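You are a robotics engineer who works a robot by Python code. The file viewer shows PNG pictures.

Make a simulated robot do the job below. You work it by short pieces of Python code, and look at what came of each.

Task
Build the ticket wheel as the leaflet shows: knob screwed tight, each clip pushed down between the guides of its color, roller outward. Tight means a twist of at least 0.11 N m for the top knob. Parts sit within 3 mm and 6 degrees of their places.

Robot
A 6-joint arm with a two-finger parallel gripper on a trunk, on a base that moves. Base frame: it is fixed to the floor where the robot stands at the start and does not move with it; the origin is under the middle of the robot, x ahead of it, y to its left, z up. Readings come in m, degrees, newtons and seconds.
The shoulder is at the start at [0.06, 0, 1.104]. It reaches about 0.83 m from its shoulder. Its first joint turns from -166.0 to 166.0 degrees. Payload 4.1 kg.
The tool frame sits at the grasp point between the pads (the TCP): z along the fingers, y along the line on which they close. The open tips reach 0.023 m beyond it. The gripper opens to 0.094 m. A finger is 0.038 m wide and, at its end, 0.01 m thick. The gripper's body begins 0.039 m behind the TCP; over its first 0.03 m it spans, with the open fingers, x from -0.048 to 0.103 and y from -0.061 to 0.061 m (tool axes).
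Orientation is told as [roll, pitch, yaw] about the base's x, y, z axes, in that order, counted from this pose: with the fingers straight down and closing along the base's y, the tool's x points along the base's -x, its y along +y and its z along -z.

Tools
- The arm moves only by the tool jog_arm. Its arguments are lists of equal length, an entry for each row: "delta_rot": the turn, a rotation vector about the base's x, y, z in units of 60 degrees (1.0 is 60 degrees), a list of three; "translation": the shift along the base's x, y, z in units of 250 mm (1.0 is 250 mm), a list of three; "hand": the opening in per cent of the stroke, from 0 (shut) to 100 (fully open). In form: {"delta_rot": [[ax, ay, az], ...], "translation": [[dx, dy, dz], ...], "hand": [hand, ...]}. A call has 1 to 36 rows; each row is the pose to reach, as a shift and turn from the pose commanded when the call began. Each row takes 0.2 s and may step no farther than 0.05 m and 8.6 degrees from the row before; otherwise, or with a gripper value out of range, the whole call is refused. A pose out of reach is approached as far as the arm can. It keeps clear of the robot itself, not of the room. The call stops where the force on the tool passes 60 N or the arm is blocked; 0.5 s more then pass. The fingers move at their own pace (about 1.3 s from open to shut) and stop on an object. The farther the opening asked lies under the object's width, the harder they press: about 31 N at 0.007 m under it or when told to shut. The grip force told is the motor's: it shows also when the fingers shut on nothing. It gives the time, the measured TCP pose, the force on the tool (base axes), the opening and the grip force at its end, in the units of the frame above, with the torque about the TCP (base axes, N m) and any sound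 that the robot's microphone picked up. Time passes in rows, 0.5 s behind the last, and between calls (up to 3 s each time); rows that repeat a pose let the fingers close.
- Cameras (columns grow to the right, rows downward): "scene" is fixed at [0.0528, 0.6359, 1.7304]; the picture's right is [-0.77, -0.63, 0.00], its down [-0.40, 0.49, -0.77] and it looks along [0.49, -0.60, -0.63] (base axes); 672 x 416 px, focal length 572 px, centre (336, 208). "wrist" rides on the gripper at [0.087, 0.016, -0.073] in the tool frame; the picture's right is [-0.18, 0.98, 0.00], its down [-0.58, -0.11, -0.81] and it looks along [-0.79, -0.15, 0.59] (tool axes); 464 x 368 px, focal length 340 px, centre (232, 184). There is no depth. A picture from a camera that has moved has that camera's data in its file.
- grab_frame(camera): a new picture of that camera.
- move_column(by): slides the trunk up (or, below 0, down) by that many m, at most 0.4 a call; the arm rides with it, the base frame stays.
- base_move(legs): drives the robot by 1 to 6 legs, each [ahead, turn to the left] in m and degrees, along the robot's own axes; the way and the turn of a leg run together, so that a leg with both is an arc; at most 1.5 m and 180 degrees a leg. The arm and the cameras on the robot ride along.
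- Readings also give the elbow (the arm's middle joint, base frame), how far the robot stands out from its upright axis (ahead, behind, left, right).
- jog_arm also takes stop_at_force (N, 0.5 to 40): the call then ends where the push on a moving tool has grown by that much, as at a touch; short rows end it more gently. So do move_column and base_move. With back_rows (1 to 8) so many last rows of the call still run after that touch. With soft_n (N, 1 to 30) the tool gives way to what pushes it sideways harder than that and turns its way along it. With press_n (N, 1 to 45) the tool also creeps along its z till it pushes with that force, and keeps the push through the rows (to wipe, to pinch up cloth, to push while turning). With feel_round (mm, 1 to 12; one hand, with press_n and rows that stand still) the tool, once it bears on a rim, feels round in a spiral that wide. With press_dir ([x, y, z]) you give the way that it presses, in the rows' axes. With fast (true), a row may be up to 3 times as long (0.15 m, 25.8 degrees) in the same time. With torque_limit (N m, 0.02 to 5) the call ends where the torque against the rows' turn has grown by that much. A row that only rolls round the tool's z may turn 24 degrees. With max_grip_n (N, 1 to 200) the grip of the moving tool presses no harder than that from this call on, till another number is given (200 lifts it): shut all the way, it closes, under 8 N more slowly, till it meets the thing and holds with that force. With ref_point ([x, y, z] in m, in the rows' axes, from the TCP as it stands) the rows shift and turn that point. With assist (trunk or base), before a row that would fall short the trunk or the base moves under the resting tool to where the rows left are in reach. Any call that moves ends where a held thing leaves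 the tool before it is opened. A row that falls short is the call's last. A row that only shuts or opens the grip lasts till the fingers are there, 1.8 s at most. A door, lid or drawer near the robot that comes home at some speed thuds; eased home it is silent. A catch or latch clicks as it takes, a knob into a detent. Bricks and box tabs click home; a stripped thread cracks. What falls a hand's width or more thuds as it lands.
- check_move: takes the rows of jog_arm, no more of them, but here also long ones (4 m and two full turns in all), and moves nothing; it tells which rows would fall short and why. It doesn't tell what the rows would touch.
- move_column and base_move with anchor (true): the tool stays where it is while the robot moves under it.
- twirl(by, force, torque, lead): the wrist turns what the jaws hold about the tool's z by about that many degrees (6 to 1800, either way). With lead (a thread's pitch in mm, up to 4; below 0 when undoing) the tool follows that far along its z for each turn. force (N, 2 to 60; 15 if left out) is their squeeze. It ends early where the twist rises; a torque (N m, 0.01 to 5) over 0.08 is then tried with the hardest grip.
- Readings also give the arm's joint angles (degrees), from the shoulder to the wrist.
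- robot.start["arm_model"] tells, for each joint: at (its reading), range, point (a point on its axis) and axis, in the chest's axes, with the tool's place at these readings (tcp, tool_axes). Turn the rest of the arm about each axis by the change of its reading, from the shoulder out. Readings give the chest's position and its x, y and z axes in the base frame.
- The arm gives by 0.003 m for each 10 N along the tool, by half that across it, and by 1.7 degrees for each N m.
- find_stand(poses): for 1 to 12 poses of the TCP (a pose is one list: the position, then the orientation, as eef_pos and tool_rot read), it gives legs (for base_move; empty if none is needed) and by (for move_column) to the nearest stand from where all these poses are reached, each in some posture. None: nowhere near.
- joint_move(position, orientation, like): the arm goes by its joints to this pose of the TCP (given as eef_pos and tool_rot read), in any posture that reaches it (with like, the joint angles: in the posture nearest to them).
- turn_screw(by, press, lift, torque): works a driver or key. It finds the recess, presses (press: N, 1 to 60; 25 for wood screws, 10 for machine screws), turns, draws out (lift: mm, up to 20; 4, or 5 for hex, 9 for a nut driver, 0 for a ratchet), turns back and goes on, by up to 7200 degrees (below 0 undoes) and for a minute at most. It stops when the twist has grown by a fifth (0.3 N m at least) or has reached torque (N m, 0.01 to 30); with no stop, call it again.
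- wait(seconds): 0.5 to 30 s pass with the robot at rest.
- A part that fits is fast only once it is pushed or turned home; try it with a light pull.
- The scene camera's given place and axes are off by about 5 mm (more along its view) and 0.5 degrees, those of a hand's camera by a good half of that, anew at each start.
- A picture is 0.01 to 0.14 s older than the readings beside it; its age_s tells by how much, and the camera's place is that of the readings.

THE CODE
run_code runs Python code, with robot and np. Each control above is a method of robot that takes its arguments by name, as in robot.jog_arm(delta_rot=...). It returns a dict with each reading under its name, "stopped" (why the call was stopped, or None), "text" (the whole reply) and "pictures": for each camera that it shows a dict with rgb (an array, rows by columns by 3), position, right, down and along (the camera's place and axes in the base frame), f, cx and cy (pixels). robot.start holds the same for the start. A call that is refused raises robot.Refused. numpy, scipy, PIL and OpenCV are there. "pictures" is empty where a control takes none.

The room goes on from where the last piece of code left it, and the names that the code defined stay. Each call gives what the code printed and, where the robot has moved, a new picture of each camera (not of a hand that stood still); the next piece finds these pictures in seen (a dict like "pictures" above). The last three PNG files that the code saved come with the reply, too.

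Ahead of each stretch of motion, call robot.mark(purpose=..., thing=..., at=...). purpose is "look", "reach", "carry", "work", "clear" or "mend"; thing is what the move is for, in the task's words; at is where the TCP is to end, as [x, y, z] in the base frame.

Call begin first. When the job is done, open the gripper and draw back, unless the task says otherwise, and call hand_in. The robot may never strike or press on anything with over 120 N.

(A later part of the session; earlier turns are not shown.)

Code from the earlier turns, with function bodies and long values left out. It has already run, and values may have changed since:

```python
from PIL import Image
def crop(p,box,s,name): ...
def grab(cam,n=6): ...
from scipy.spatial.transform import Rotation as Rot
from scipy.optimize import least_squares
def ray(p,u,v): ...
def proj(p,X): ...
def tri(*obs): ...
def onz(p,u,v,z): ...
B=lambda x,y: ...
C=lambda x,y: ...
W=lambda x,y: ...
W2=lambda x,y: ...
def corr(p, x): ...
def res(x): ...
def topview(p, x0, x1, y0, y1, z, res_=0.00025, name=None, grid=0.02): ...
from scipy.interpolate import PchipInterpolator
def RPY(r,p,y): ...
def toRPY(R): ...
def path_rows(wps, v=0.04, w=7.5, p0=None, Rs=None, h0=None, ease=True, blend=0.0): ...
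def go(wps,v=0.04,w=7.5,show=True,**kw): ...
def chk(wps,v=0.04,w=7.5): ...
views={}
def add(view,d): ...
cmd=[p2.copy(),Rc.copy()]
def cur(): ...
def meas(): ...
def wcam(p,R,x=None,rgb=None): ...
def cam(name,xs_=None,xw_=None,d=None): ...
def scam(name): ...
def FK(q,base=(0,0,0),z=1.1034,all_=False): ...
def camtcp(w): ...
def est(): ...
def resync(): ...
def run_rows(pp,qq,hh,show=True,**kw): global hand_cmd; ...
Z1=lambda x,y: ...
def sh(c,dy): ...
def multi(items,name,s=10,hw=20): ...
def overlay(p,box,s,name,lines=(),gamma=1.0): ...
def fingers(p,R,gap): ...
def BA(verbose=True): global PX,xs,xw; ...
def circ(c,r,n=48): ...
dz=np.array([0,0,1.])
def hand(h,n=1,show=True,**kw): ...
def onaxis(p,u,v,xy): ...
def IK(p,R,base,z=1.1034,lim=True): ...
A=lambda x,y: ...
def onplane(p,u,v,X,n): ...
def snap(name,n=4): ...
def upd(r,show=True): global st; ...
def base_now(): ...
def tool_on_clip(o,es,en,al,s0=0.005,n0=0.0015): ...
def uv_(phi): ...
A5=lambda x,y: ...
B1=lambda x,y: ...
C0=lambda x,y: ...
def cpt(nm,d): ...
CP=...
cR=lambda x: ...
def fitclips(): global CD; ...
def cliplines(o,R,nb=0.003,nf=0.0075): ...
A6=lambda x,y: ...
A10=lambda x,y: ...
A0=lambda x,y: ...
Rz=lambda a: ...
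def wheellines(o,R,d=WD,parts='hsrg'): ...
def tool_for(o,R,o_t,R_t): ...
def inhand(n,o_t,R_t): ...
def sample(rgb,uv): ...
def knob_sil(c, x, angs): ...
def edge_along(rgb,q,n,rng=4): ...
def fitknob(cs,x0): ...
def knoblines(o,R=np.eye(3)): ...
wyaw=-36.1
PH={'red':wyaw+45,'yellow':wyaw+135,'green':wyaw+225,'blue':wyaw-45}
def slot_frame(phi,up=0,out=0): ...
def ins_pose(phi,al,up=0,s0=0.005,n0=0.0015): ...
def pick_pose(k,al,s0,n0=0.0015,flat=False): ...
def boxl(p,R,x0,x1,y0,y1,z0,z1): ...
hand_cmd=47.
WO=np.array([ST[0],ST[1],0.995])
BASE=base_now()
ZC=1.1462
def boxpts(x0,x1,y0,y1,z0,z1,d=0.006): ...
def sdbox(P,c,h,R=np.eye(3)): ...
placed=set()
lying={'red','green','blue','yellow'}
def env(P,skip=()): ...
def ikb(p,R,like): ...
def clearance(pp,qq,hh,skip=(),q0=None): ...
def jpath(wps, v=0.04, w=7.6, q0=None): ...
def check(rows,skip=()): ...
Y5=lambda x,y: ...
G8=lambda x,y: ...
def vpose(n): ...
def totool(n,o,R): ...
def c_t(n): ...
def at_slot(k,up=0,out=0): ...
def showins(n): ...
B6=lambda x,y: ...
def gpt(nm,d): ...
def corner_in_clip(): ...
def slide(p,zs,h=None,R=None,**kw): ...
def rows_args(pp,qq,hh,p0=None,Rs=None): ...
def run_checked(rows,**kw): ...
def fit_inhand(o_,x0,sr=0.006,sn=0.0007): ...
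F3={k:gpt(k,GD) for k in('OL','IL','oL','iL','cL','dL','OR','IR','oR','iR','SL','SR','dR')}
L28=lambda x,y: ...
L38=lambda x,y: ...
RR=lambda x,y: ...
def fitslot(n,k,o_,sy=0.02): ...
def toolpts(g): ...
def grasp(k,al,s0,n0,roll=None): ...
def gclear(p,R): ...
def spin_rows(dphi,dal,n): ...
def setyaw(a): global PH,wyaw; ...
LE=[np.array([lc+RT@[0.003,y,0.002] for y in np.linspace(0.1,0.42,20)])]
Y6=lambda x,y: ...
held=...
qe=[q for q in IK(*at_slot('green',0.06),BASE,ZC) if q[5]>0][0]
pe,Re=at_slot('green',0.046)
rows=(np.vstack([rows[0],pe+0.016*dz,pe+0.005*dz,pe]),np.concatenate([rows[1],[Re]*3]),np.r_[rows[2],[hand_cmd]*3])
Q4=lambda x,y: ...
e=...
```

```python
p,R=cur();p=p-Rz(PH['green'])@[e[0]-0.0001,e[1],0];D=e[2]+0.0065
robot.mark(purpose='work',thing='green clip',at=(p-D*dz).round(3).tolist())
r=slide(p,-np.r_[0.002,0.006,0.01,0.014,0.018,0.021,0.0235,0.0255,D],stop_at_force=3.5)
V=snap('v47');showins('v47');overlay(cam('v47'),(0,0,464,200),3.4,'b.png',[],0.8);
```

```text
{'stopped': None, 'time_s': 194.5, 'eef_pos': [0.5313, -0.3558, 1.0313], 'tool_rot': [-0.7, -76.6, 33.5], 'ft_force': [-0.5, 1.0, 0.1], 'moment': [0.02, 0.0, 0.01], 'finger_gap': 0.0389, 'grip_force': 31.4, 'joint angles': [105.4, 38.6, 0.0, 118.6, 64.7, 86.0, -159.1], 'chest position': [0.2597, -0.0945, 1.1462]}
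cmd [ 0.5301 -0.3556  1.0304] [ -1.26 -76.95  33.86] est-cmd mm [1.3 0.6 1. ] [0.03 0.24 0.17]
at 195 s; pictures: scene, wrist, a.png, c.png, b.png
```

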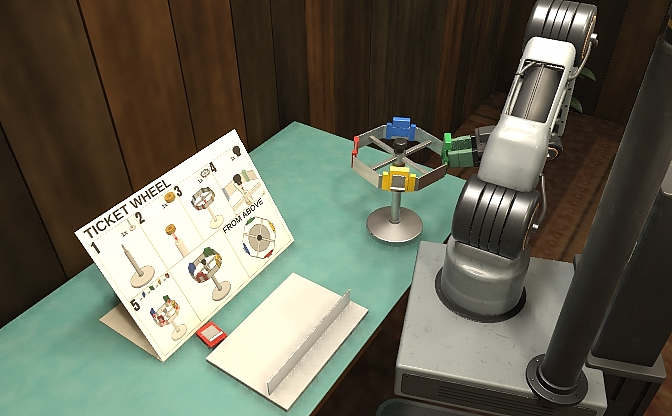

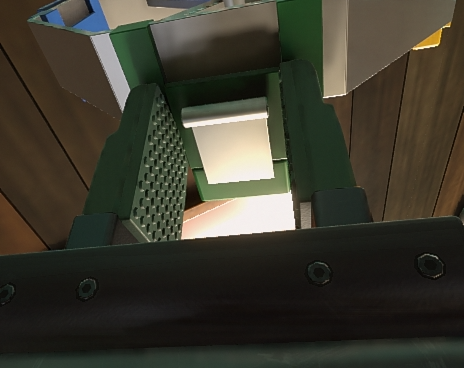

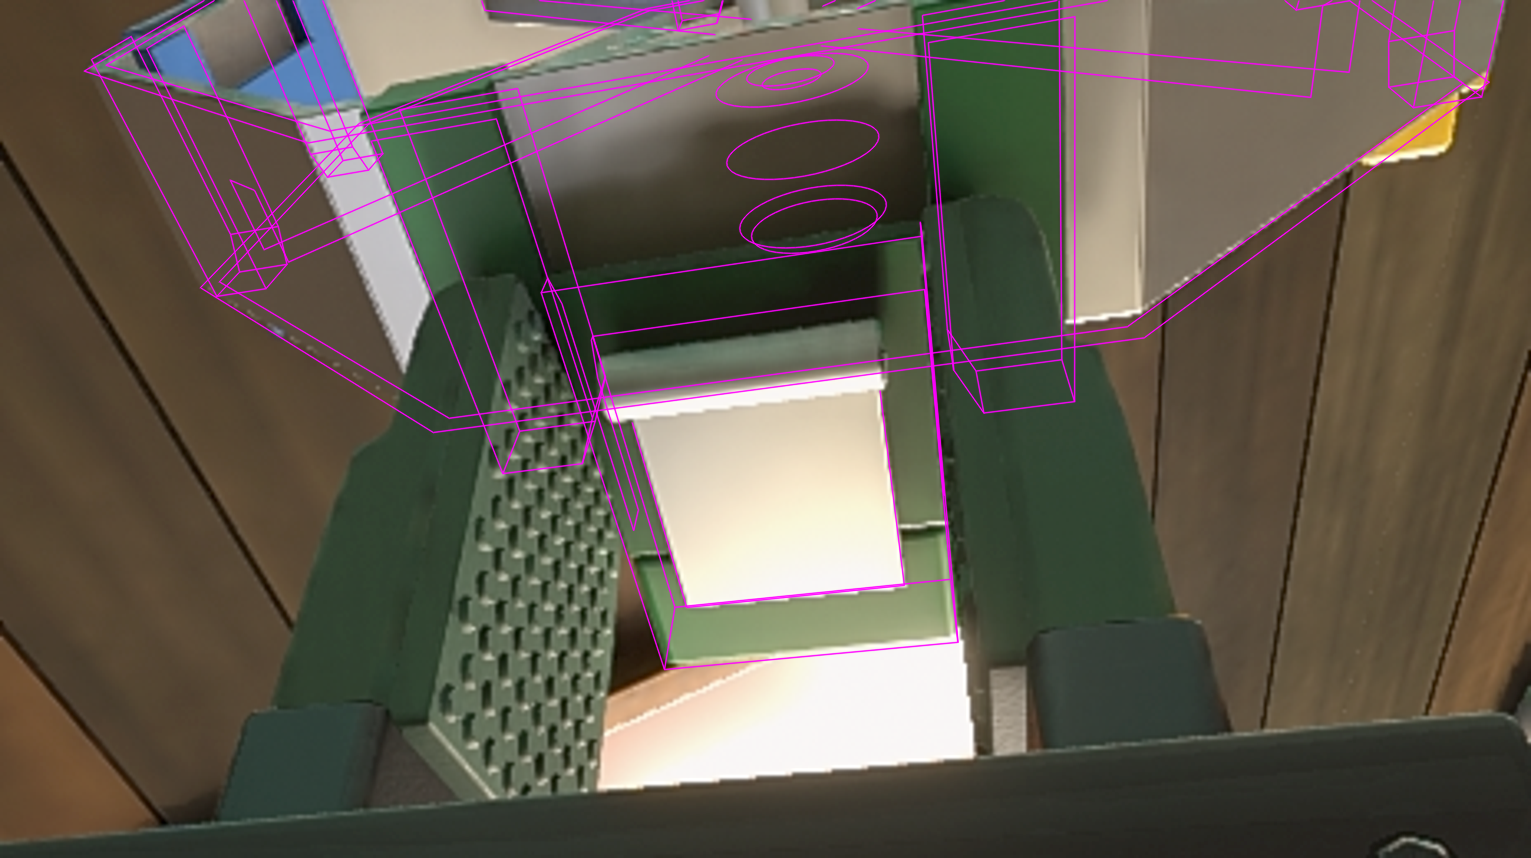

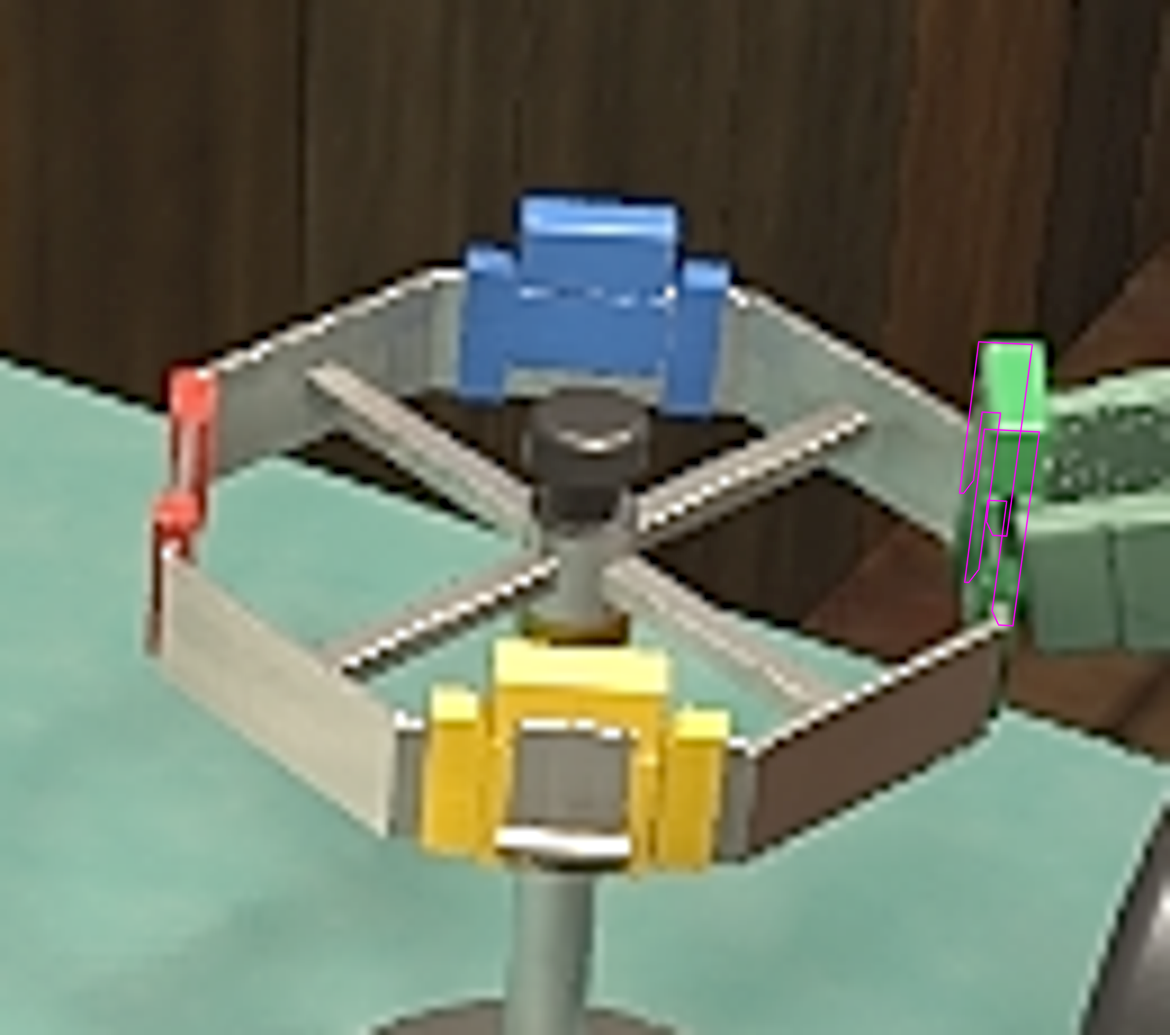

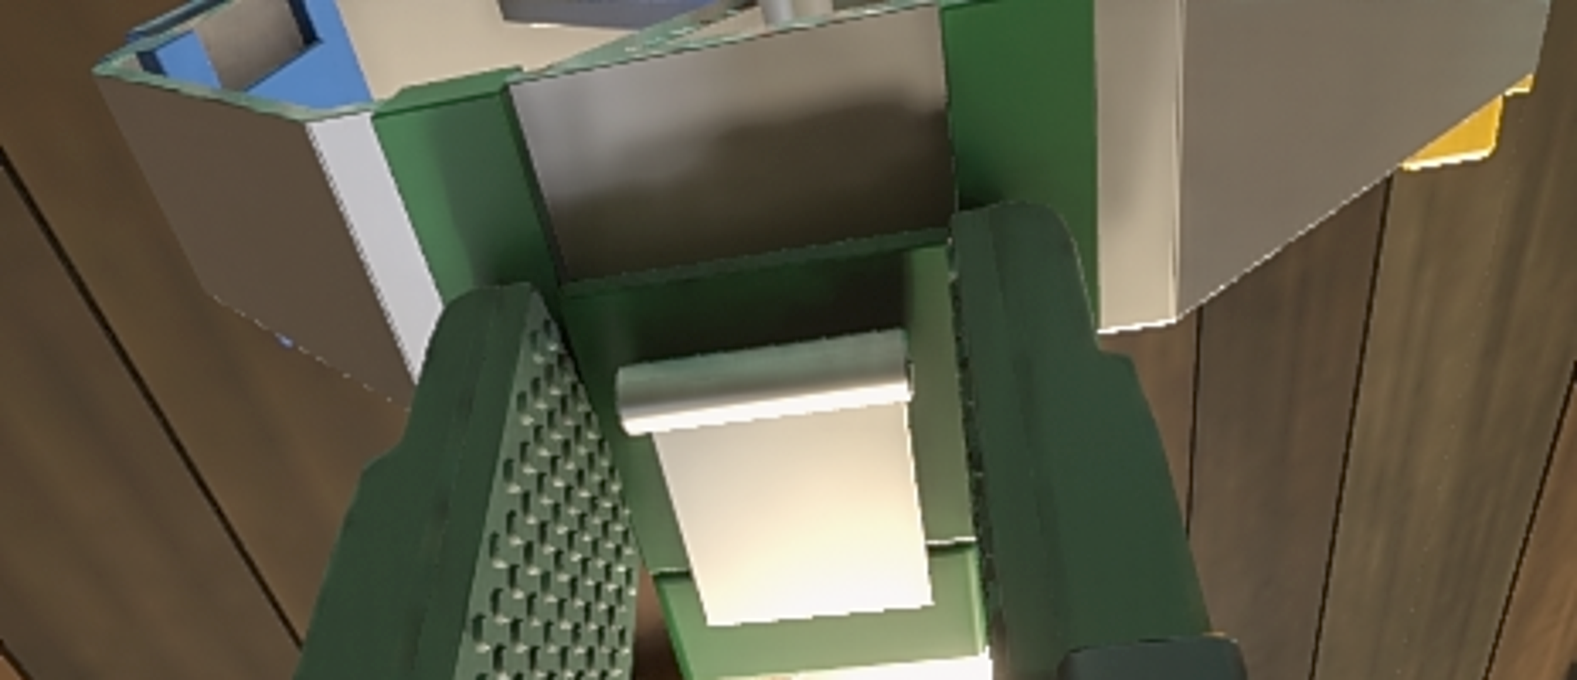

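```python
for k in('cL','cR','dL','dR'): F3[k+'b']=F3[k]*[1,1,0]
F3['OLb']=F3['OL']*[1,1,0];F3['SLb']=F3['SL']*[1,1,0];F3['SRb']=F3['SR']*[1,1,0]
def fitslot(n,k,o_,sy=0.02,stl=0.006):
    c=cam(n);Q0=Rz(PH[k]);c0=np.array([0.1,0,0.035]);pv=0.018*dz
    def res(x):
        Q=Q0@Rot.from_rotvec(x[3:]).as_matrix();o=WO+pv+Q0@x[:3]
        return np.r_[np.concatenate([(proj(c,o+Q@(F3[nm]-pv))-uv)/0.35 for nm,uv in o_.items()]),x[:3]/0.001,x[3:]/[stl,stl,sy]]
    s=least_squares(res,np.zeros(6),x_scale=0.002,loss='soft_l1');x=s.x;Q=Q0@Rot.from_rotvec(x[3:]).as_matrix()
    print('wheel offset r,t,z mm',(x[:3]*1000).round(2),'rot',np.degrees(x[3:]).round(2),round(s.cost,1),np.sqrt(np.diag(np.linalg.inv(s.jac.T@s.jac))))
    o,R=inhand(n,*held);sR=Q@Q0.T@slot_frame(PH[k])[1];wo_=WO+pv+Q0@x[:3]
    e=Q0.T@(o+R@[0.044,0,0.00525]-(wo_+Q@(c0-pv)));er=Q0.T@Rot.from_matrix(R@sR.T).as_rotvec();p,Rt=vpose(n)
    print('slot mouth rel. rim top r,t,z mm',(e*1000).round(2),'rot err',np.degrees(er).round(2),'guide tops in tool',[(Rt.T@(wo_+Q@(F3[g]-pv)-p)*1000).round(1) for g in('IL','IR')]);return e,er,x
e,er,x=fitslot('v47','green',dict(cLb=Q4(306,121),dLb=Q4(92,72),dL=Q4(205,290),OLb=Q4(371,115),SLb=Q4(502,92),cR=Q4(1178,322),dR=Q4(1537,72),SRb=Q4(943,7)),stl=0.03)
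```

```text
wheel offset r,t,z mm [-0.68  0.08  0.39] rot [0.51 1.7  0.21] 8.6 [0.0002 0.0001 0.0002 0.0011 0.0023 0.0017]
slot mouth rel. rim top r,t,z mm [-0.37  0.98 -3.35] rot err [-0.61 -1.82 -0.09] guide tops in tool [array([ -6.9, -22.5,  23.6]), array([-6.6, 24.4, 23.2])]
at 195 s; pictures: none, as the robot has not moved
```

```python
r=hand(47);V=snap('v48')
h2=(held[0]+held[1]@[0.0206,0,0],held[1])
overlay(c_t('v48'),(0,0,464,200),3.4,'a.png',cliplines(*h2),0.7);overlay(c_t('v48'),(0,0,464,200),3.4,'b.png',[],0.7);crop(V['s'],(335,95,465,210),9,'c.png')
```

```text
{'stopped': None, 'time_s': 195.3, 'eef_pos': [0.5312, -0.3558, 1.0312], 'tool_rot': [-0.7, -76.7, 33.5], 'ft_force': [-0.3, 0.8, -0.9], 'mean force': [-0.33, 0.27, 0.19], 'moment': [-0.02, -0.01, 0.03], 'finger_gap': 0.0439, 'grip_force': 0.0, 'joint angles': [105.4, 38.6, 0.0, 118.6, 64.6, 86.0, -159.1], 'chest position': [0.2598, -0.0944, 1.1462]}
cmd [ 0.5301 -0.3556  1.0304] [ -1.26 -76.95  33.86] est-cmd mm [1.2 0.6 0.9] [0.05 0.22 0.18]
at 195 s; pictures: scene, wrist, a.png, b.png, c.png
```

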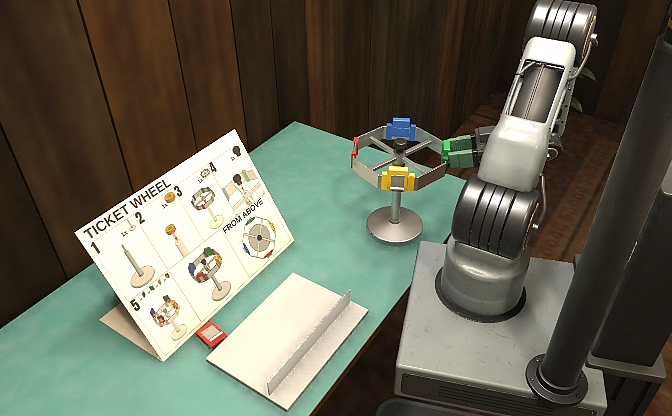

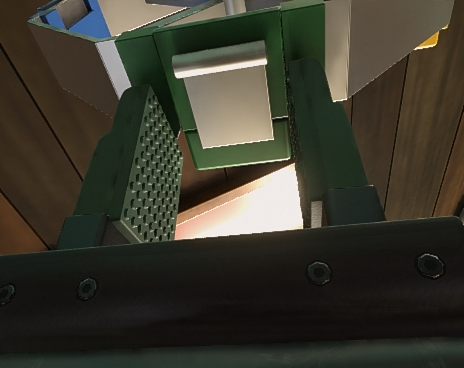

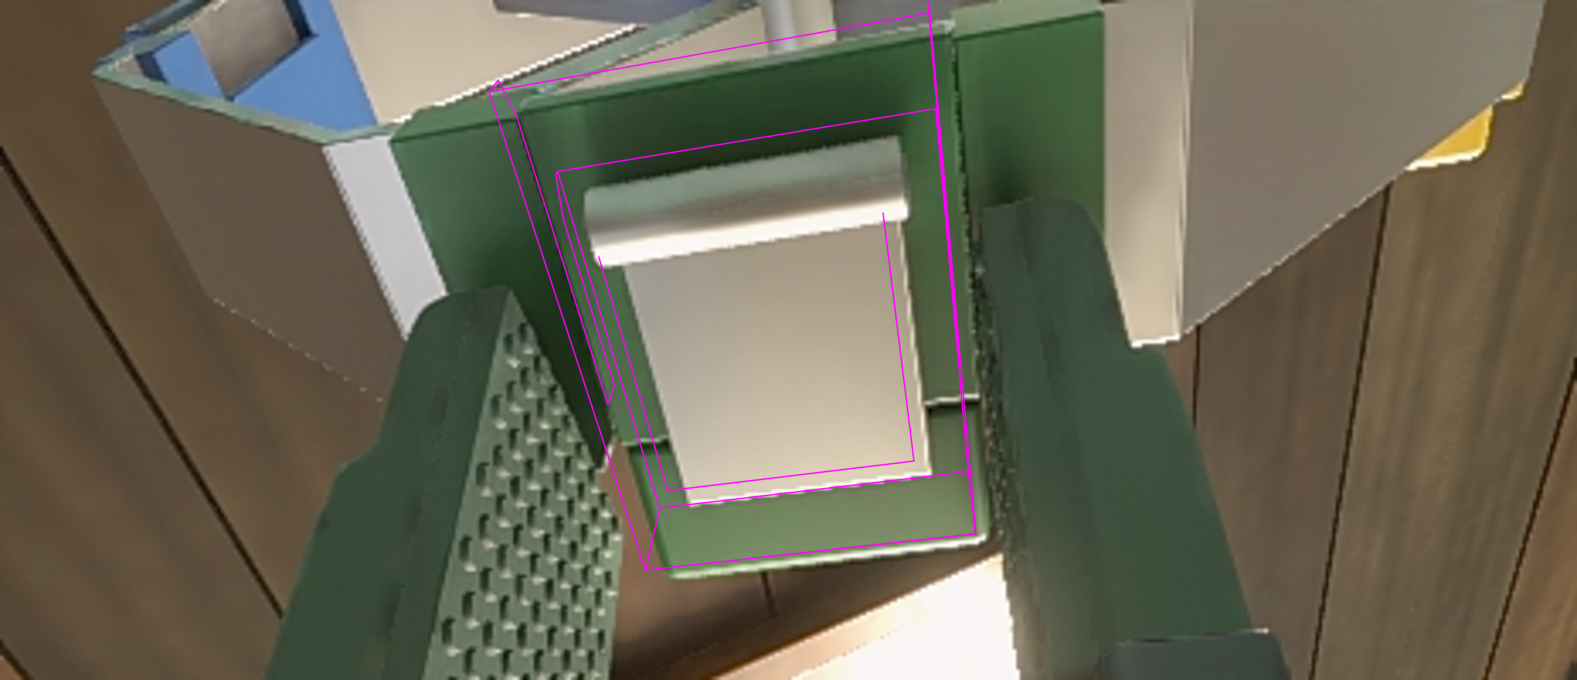

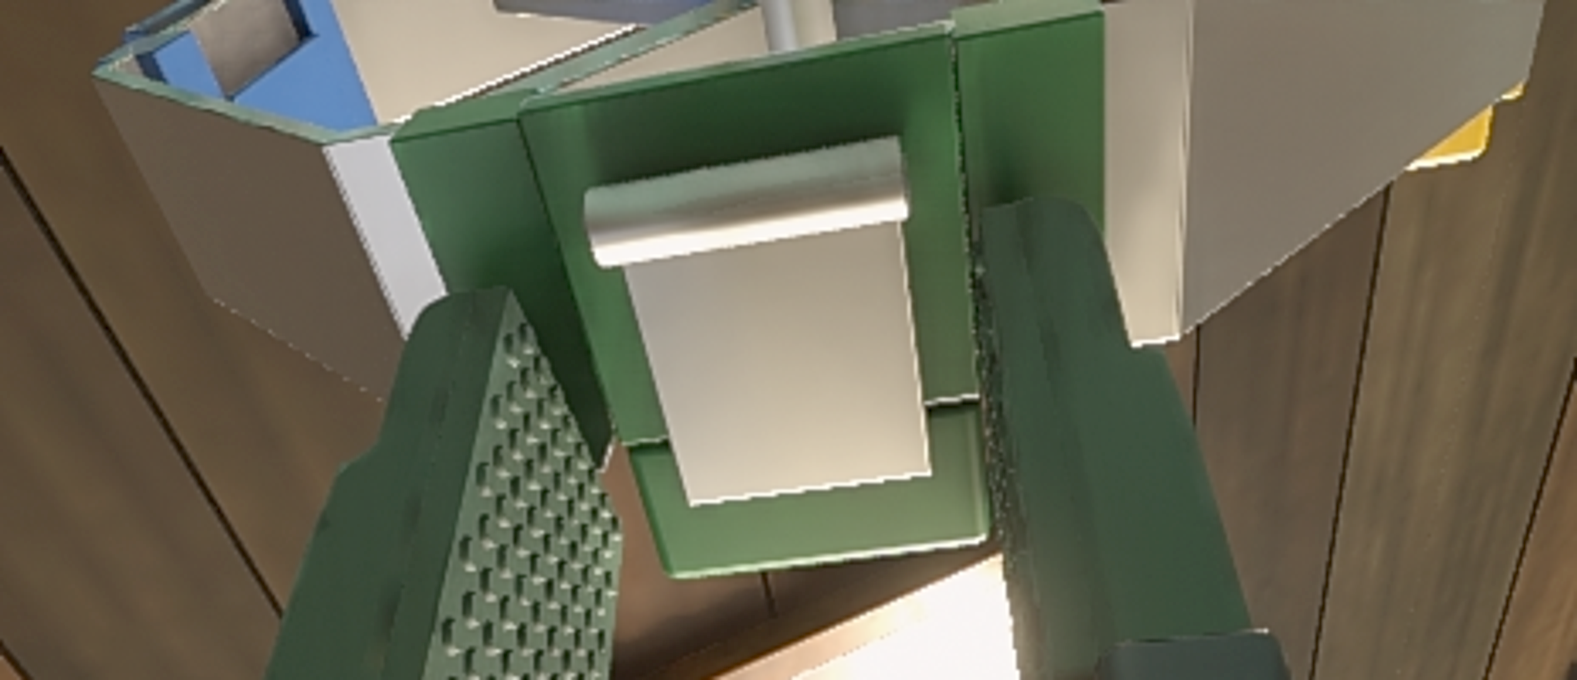

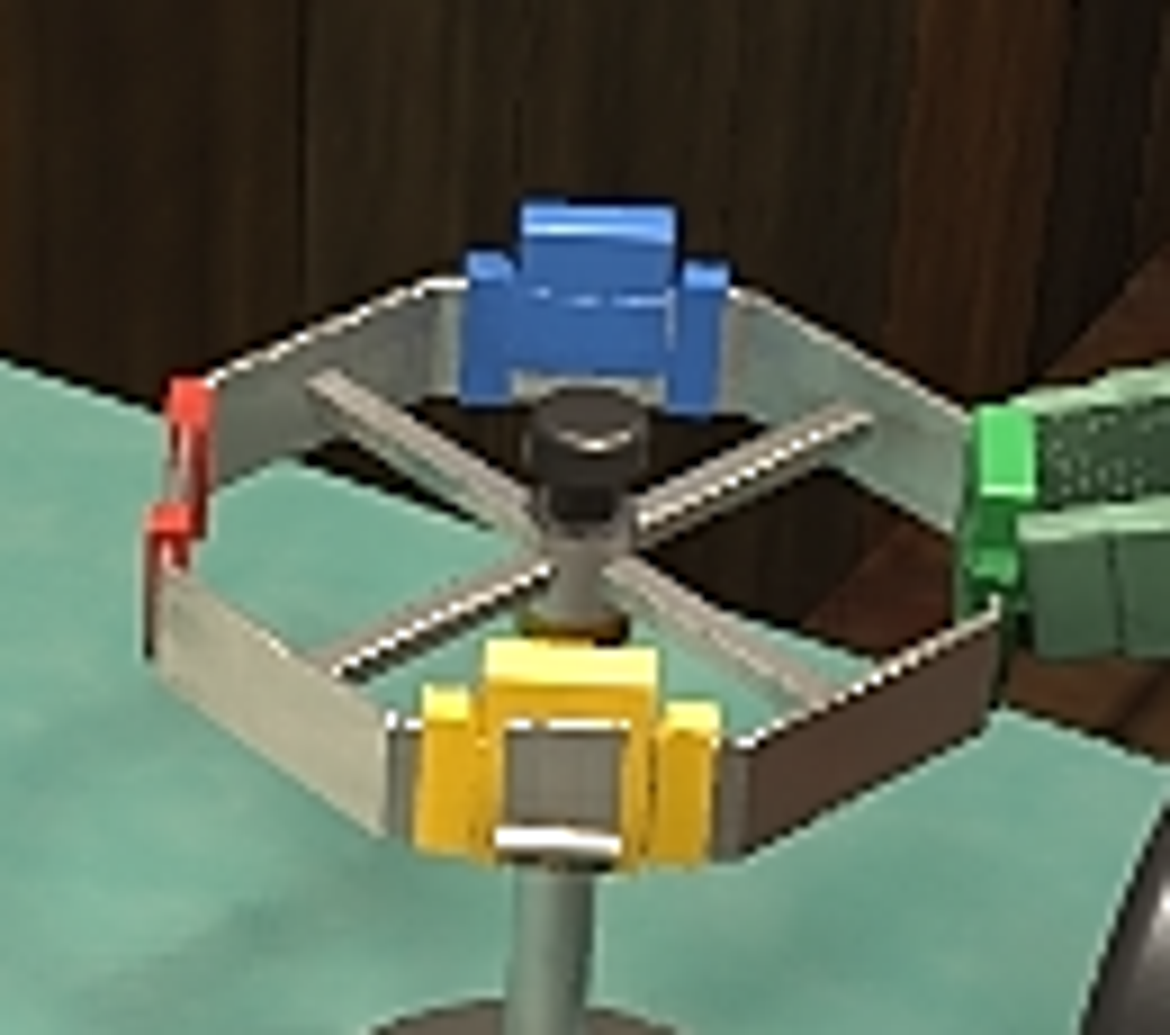

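```python
held=None;cmd[0],cmd[1]=vpose('v48');setyaw(wyaw-0.3)
so,sR=slot_frame(PH['green']);p,R=cur();c=sR.T@(p+R@[-0.019,0,0.023]-so);print(c)
key=np.array([[0,0,13,c[0],c[2]],[2,1,22,0.002,0.0068],[5,10,33,0.001,0.0045],[9,25,35,0.001,0.004],[11,28,35,0.001,0.004]])
f=PchipInterpolator(key[:,0],key[:,1:]);P_=[ins_pose(PH['green']+a,al,0,s0,n0) for a,al,s0,n0 in f(np.arange(1,12))]
rows=(np.array([a for a,b in P_]),np.array([b for a,b in P_]),np.full(11,hand_cmd));clearance(*rows)
print([IK(*ins_pose(PH['red']+27,11,u,0.01,0.007),BASE,ZC) for u in(0.015,0.06)])
robot.mark(purpose='work',thing='wheel',at=rows[0][-1].round(3).tolist())
r=run_checked(rows,stop_at_force=3);V=snap('v49')
assert not r['stopped']
robot.mark(purpose='work',thing='green clip',at=(rows[0][-1]-0.004*dz).round(3).tolist())
r=hand(30);p,R=cur();p_lvl=p
r=slide(p,-np.r_[0.002,0.004,0.005,0.006],stop_at_force=5)
setyaw(wyaw+28);V=snap('v50')
overlay(c_t('v49'),(0,0,464,200),3.4,'a.png',[],0.7);overlay(c_t('v50'),(0,0,464,200),3.4,'b.png',[],0.7);crop(V['s'],(335,95,465,210),9,'c.png')
```

```text
[0.0047 0.0017 0.0077]
11 rows; clear mm {'wheel': (0, 0), 'cblue': (56, 10)}
 q min [  93.   31.    0.   95.   40.   77. -159.] max [ 105.   40.    0.  120.   65.   87. -146.] step [2. 3. 0. 4. 4. 3. 3.] end [  93.   40.    0.   95.   40.   87. -146.]
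[[array([ 20.6238,  47.8659,   0.    ,  97.1685, -54.1036,  99.849 , 151.7732]), array([ 20.6238,  47.8659,   0.    ,  97.1685, 125.8964, -99.849 , -28.2268])], [array([ 20.6238,  41.8899,   0.    ,  98.3882, -54.8728, 102.6129, 147.8264]), array([  20.6238,   41.8899,    0.    ,   98.3882,  125.1272, -102.6129,  -32.1736])]]
every row is in reach
{'stopped': None, 'time_s': 198.7, 'eef_pos': [0.5744, -0.3962, 1.0447], 'tool_rot': [-0.1, -55.0, 60.9], 'ft_force': [-0.2, 0.0, -0.8], 'moment': [-0.01, -0.02, 0.01], 'finger_gap': 0.0439, 'grip_force': 0.0, 'joint angles': [93.4, 40.4, 0.0, 95.0, 40.2, 86.9, -146.5], 'chest position': [0.2599, -0.0945, 1.1462]}
cmd [ 0.5758 -0.396   1.0456] [  0.  -55.   60.8] est-cmd mm [ 0.1 -1.  -0.8] [ 0.09 -0.05 -0.02]
{'stopped': None, 'time_s': 199.5, 'eef_pos': [0.5742, -0.3962, 1.0447], 'tool_rot': [-0.1, -55.0, 60.9], 'ft_force': [0.2, -0.7, 0.7], 'mean force': [0.05, -0.16, 0.02], 'moment': [0.0, 0.01, -0.02], 'finger_gap': 0.0387, 'grip_force': 31.3, 'joint angles': [93.4, 40.4, 0.0, 95.0, 40.2, 86.9, -146.5], 'chest position': [0.2598, -0.0945, 1.1462]}
cmd [ 0.5758 -0.396   1.0456] [  0.  -55.   60.8] est-cmd mm [ 0.  -1.  -0.8] [ 0.09 -0.06 -0.03]
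{'stopped': "stopped in row 4: the force on the tool changed by as much as was asked; the commanded pose now lies on the row's line, as far along as the tool got", 'time_s': 201.2, 'eef_pos': [0.5748, -0.3959, 1.0421], 'tool_rot': [-0.2, -55.3, 60.9], 'ft_force': [0.3, 1.4, 0.9], 'moment': [0.1, 0.0, 0.04], 'finger_gap': 0.0387, 'grip_force': 30.8, 'joint angles': [93.4, 41.2, 0.0, 94.7, 40.4, 86.9, -146.8], 'chest position': [0.2597, -0.0944, 1.1462]}

resync [ 0.5759 -0.396   1.0404] [ -0.1115 -55.4594  60.8146]
cmd [ 0.5759 -0.396   1.0404] [ -0.11 -55.46  60.81] est-cmd mm [0. 0. 0.] [0. 0. 0.]
at 201 s; pictures: scene, wrist, a.png, b.png, c.png
```

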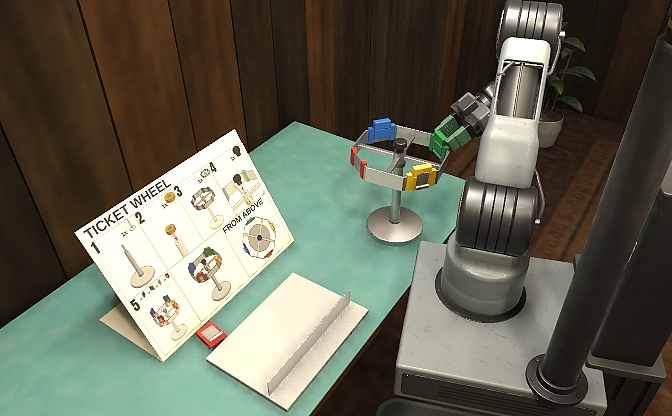

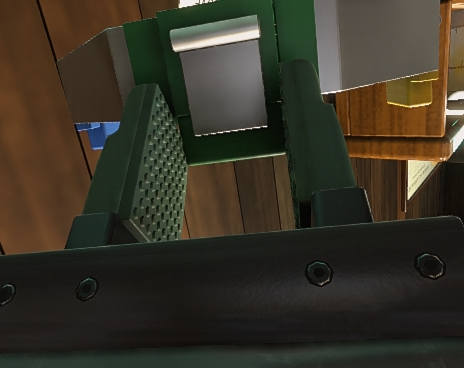

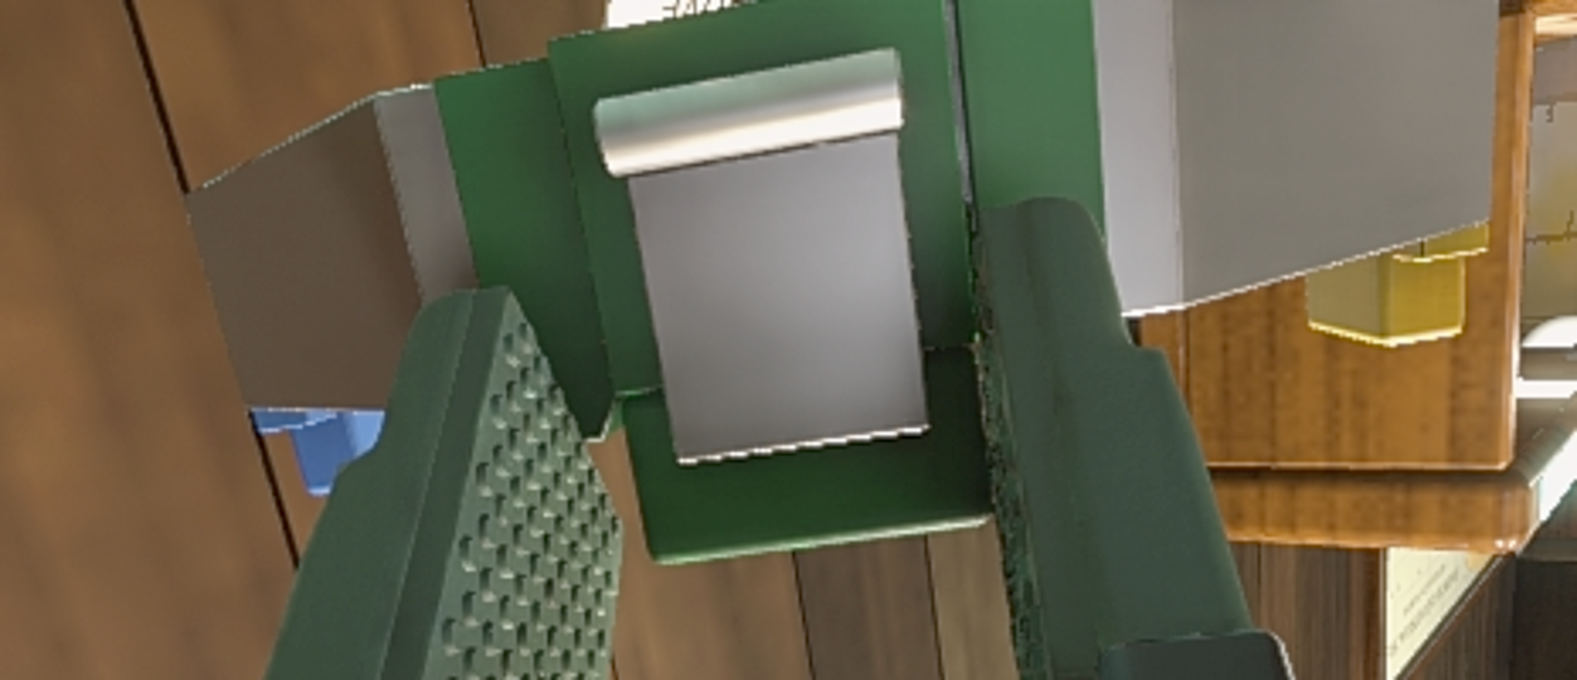

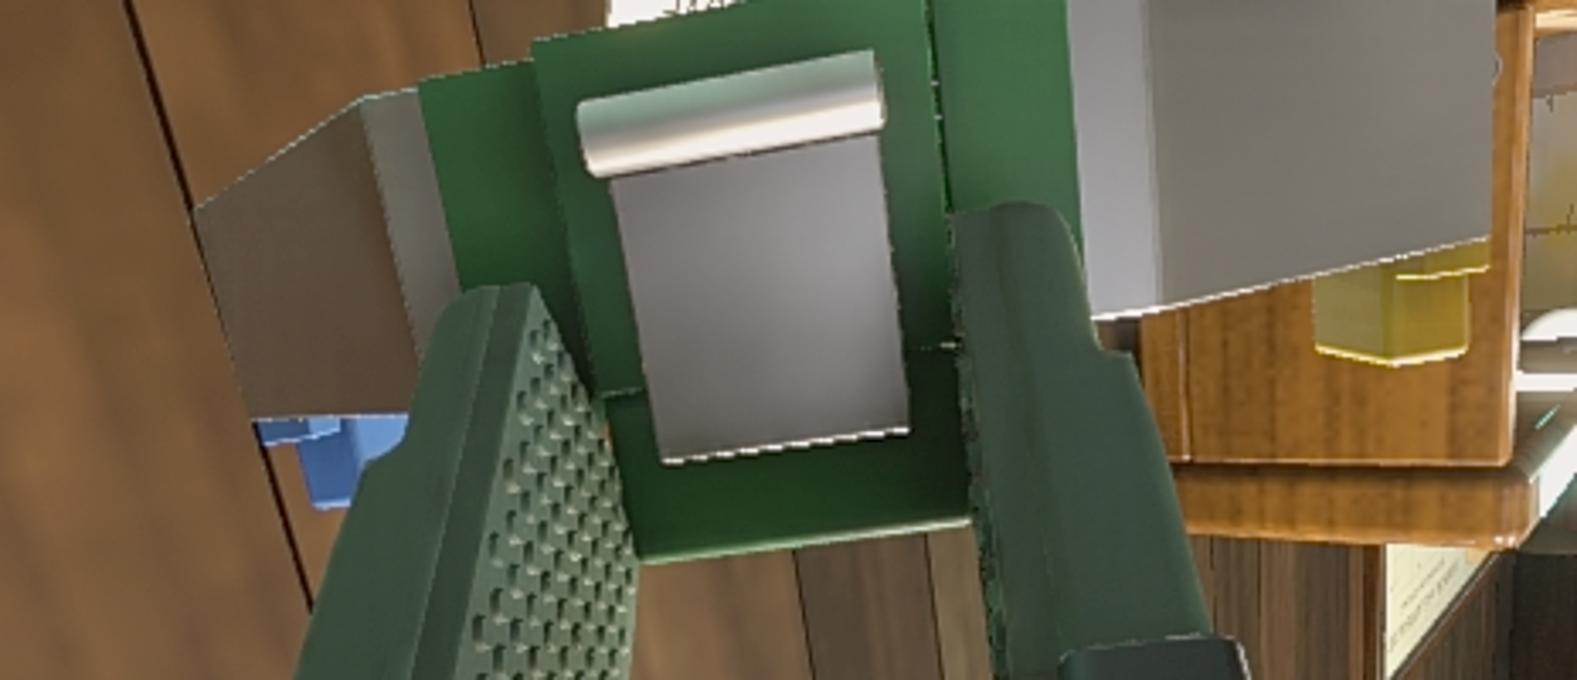

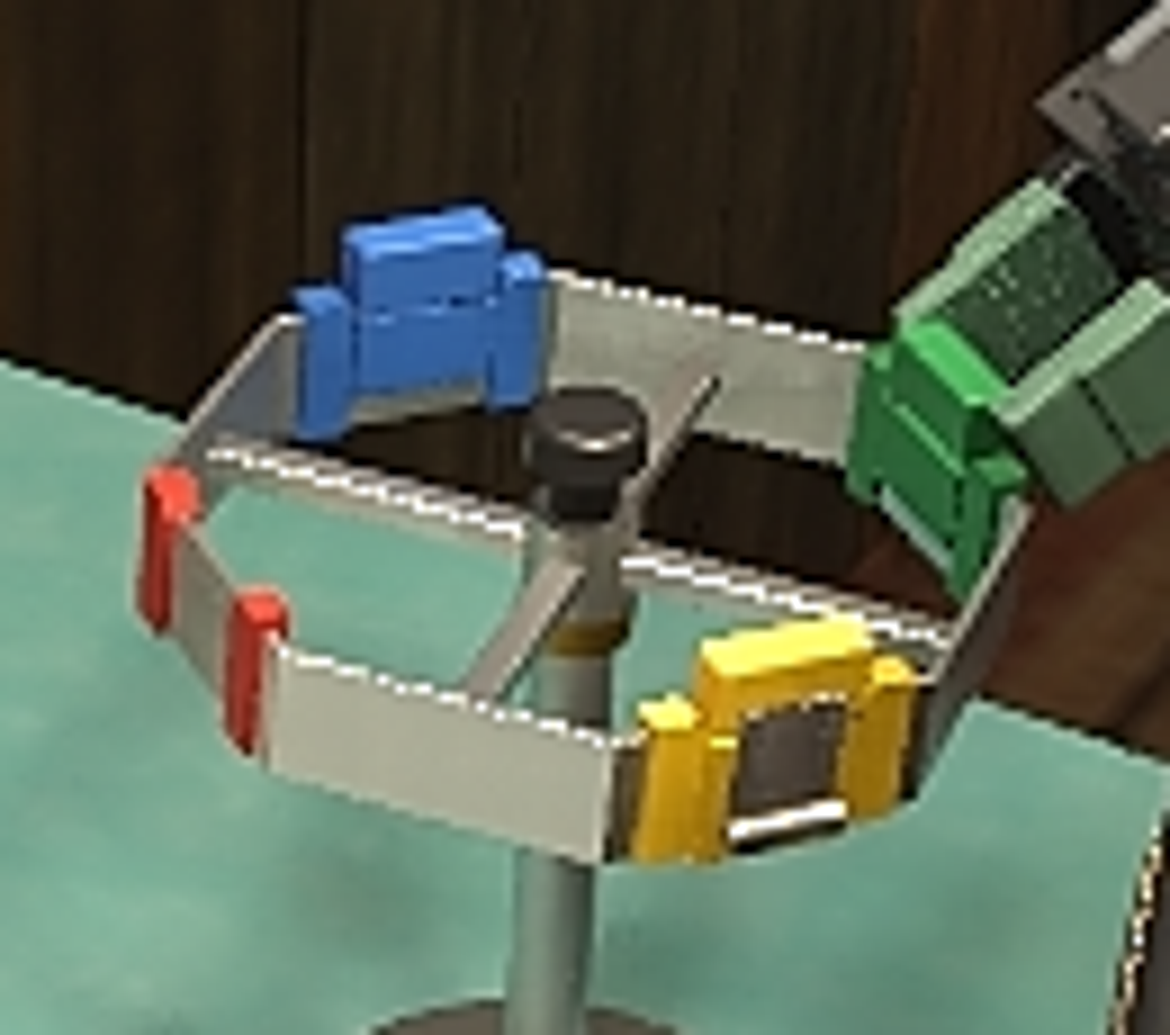

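```python
p,R=cur()
robot.mark(purpose='clear',thing='green clip',at=(p+0.04*dz).round(3).tolist())
r=slide(p,[0.002,0.004,0.004],h=[30,54,54]);placed.add('green')
gp,gR=grasp('red',12,0.0115,0.0068);print(gclear(gp,gR),IK(gp,gR,BASE,ZC))
robot.mark(purpose='reach',thing='red clip',at=gp.round(3).tolist())
p,R=cur()
rows=jpath([(p+0.04*dz+0.01*uv_(PH['green']),R,54),([42,16,0,103,22,72,-55],None),(gp+[-0.002,0,0.03],gR,54)]);clearance(*rows);out=clearance(*[a[3:-2] for a in rows]);print(rows[0][::3])
assert min(m for m,i in out.values())>0.025 and r['finger_gap']>0.046
r=run_checked(rows);V=snap('v51')
overlay(cam('v51'),(0,0,464,260),3.3,'a.png',sum([cliplines(CP[k][:3],cR(CP[k])) for k in lying],[])+LE,0.8);crop(V['w'],(120,0,340,240),5,'b.png')
```

```text
{'stopped': None, 'time_s': 202.0, 'eef_pos': [0.5744, -0.3965, 1.0447], 'tool_rot': [-0.4, -54.9, 61.1], 'ft_force': [0.1, -0.4, 0.3], 'moment': [-0.01, -0.04, 0.02], 'finger_gap': 0.0509, 'grip_force': 0.1, 'joint angles': [93.3, 40.5, 0.0, 95.0, 40.2, 86.8, -146.6], 'chest position': [0.2598, -0.0944, 1.1462]}
cmd [ 0.5759 -0.396   1.0444] [ -0.11 -55.46  60.81] est-cmd mm [-0.6 -0.2  0.2] [-0.44  0.16  0.05]
(np.float64(0.00508233233597292), np.float64(0.0066155412478634545), np.float64(0.009085691164458272)) [array([-6.3885, 66.1988,  0.    , 73.4259, 10.4821, 52.2623, 30.1297])]
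23 rows; clear mm {'table': (37, 22), 'tray': (35, 22), 'leaf': (22, 22), 'wheel': (15, 0), 'cgreen': (5, 0), 'lred': (24, 22)}
 q min [  -7.   16.    0.   76.   10.   54. -147.] max [ 94.  62.   0. 103.  40.  91.  31.] step [ 6.  5.  0.  3.  2.  3. 11.] end [-7. 62.  0. 76. 10. 54. 31.]
18 rows; clear mm {'leaf': (40, 17), 'wheel': (48, 2), 'cgreen': (54, 0)}
 q min [  -3.   16.    0.   81.   11.   55. -147.] max [ 93.  54.   0. 103.  40.  87.  24.] step [11. 12.  0.  3.  5.  2. 27.] end [-3. 54.  0. 81. 11. 55. 24.]
[[ 0.5723 -0.4014  1.0629]
 [ 0.6248 -0.3462  1.1217]
 [ 0.6821 -0.2452  1.1377]
 [ 0.717  -0.1332  1.1426]
 [ 0.746  -0.0223  1.1189]
 [ 0.7639  0.0783  1.0618]
 [ 0.761   0.1617  0.9797]
 [ 0.7359  0.2204  0.8815]]
every row is in reach
{'stopped': None, 'time_s': 207.0, 'eef_pos': [0.728, 0.2271, 0.8631], 'tool_rot': [-0.4, 14.4, -5.1], 'ft_force': [0.7, 0.5, 0.4], 'moment': [0.01, 0.01, 0.02], 'finger_gap': 0.0509, 'grip_force': 0.2, 'joint angles': [-6.6, 61.9, 0.0, 76.3, 10.5, 53.9, 30.5], 'chest position': [0.2598, -0.0942, 1.1462]}
cmd [0.7299 0.2276 0.8642] [-0.28 14.06 -5.04] est-cmd mm [-1.6 -0.4 -0.8] [-0.07  0.18 -0.05]
at 207 s; pictures: scene, wrist, a.png, b.png
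```

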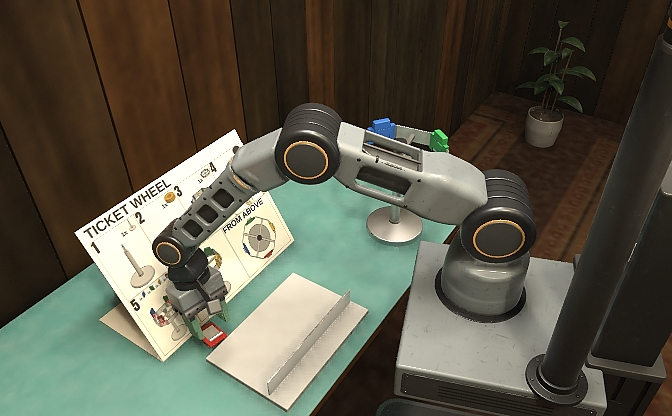

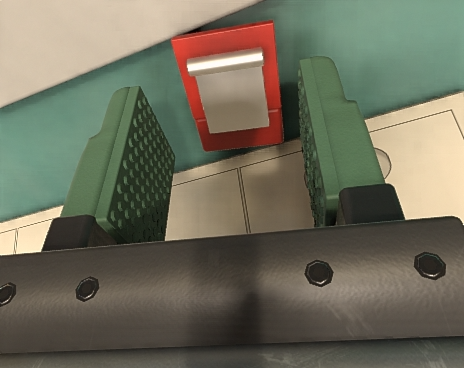

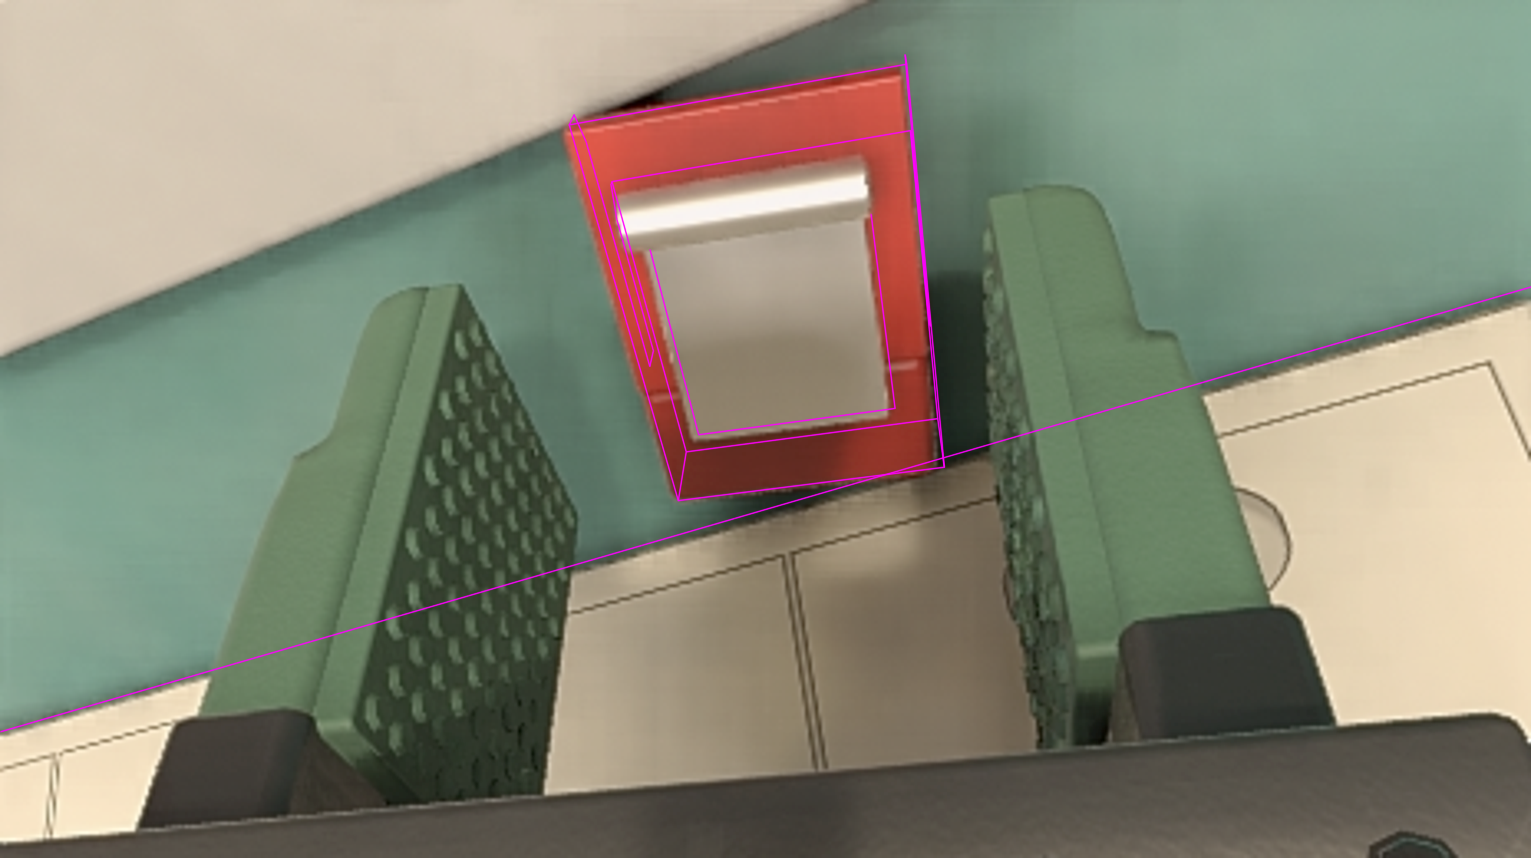

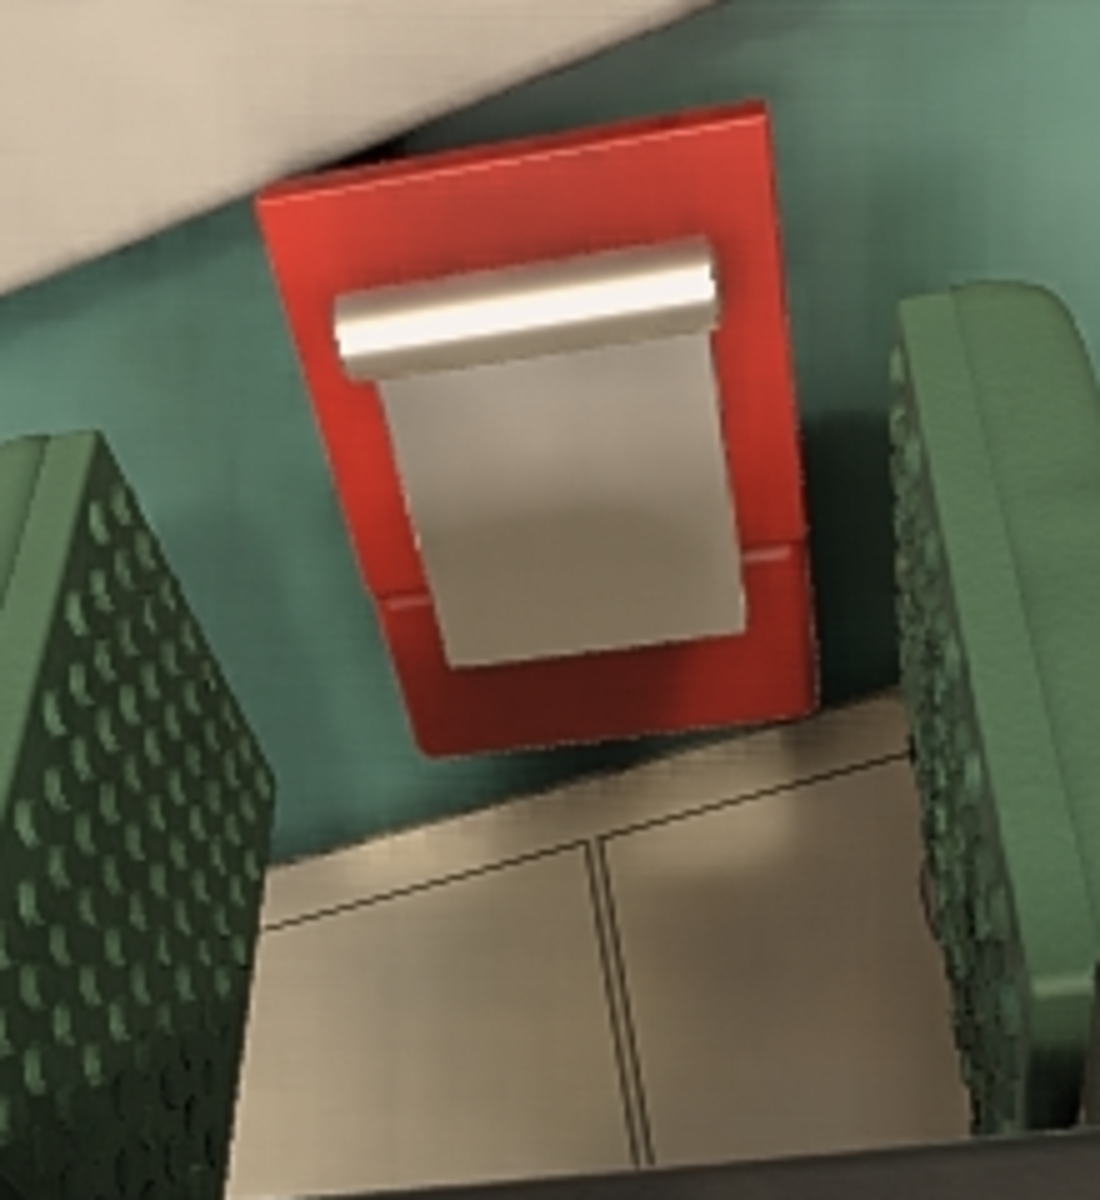

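```python
print(Y5(255,205))
obs={'F+':Y5(255,205),'F-':Y5(768,111),'P+':Y5(449,669),'P-':Y5(748,630),'H+':Y5(370,596),'H-':Y5(805,537),'T+':Y5(422,760)}
h=fit_inhand(obs, totool('v51',CP['red'][:3],cR(CP['red'])),sr=0.015,sn=0.001)
o,Rc=inhand('v51',*h)
print(o,Rot.from_matrix(Rc).as_euler('xyz',degrees=True))
overlay(c_t('v51'),(120,0,340,200),5,'a.png',cliplines(*h),0.8)
gp,gR=tool_on_clip(o,Rc[:,0],Rc[:,2],12,0.0115,0.0068)
print(gp,Rot.from_matrix(gR).as_euler('xyz',degrees=True),gclear(gp,gR)); print(cur(),vpose('v51'))
Image.fromarray(views['v51']['s']['rgb']).resize((1344,832),Image.BICUBIC).save('c.png')
```

```text
(171.0, 41.0)
inhand [-0.5  1.   0.4] [ 0.2 -0.8 -0.3] 5.29709087700852 [0.0002 0.0001 0.0003 0.0067 0.0062 0.0022]
[0.7563 0.2243 0.8004] [  0.4882  -2.8293 174.7007]
[0.7328 0.2268 0.8349] [-179.4956  -14.8288  174.5957] (np.float64(0.003965260371538116), np.float64(0.006996745713898855), np.float64(0.01002322921219048))
(array([0.7299, 0.2276, 0.8642]), array([[-0.9663,  0.0867, -0.2424],
       [ 0.0853,  0.9962,  0.0165],
       [ 0.243 , -0.0047, -0.97  ]])) (array([0.7288, 0.2273, 0.8636]), array([[-0.9657,  0.0873, -0.2445],
       [ 0.086 ,  0.9962,  0.0158],
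       [ 0.245 , -0.0058, -0.9695]]))
at 207 s; pictures: a.png, c.png
```

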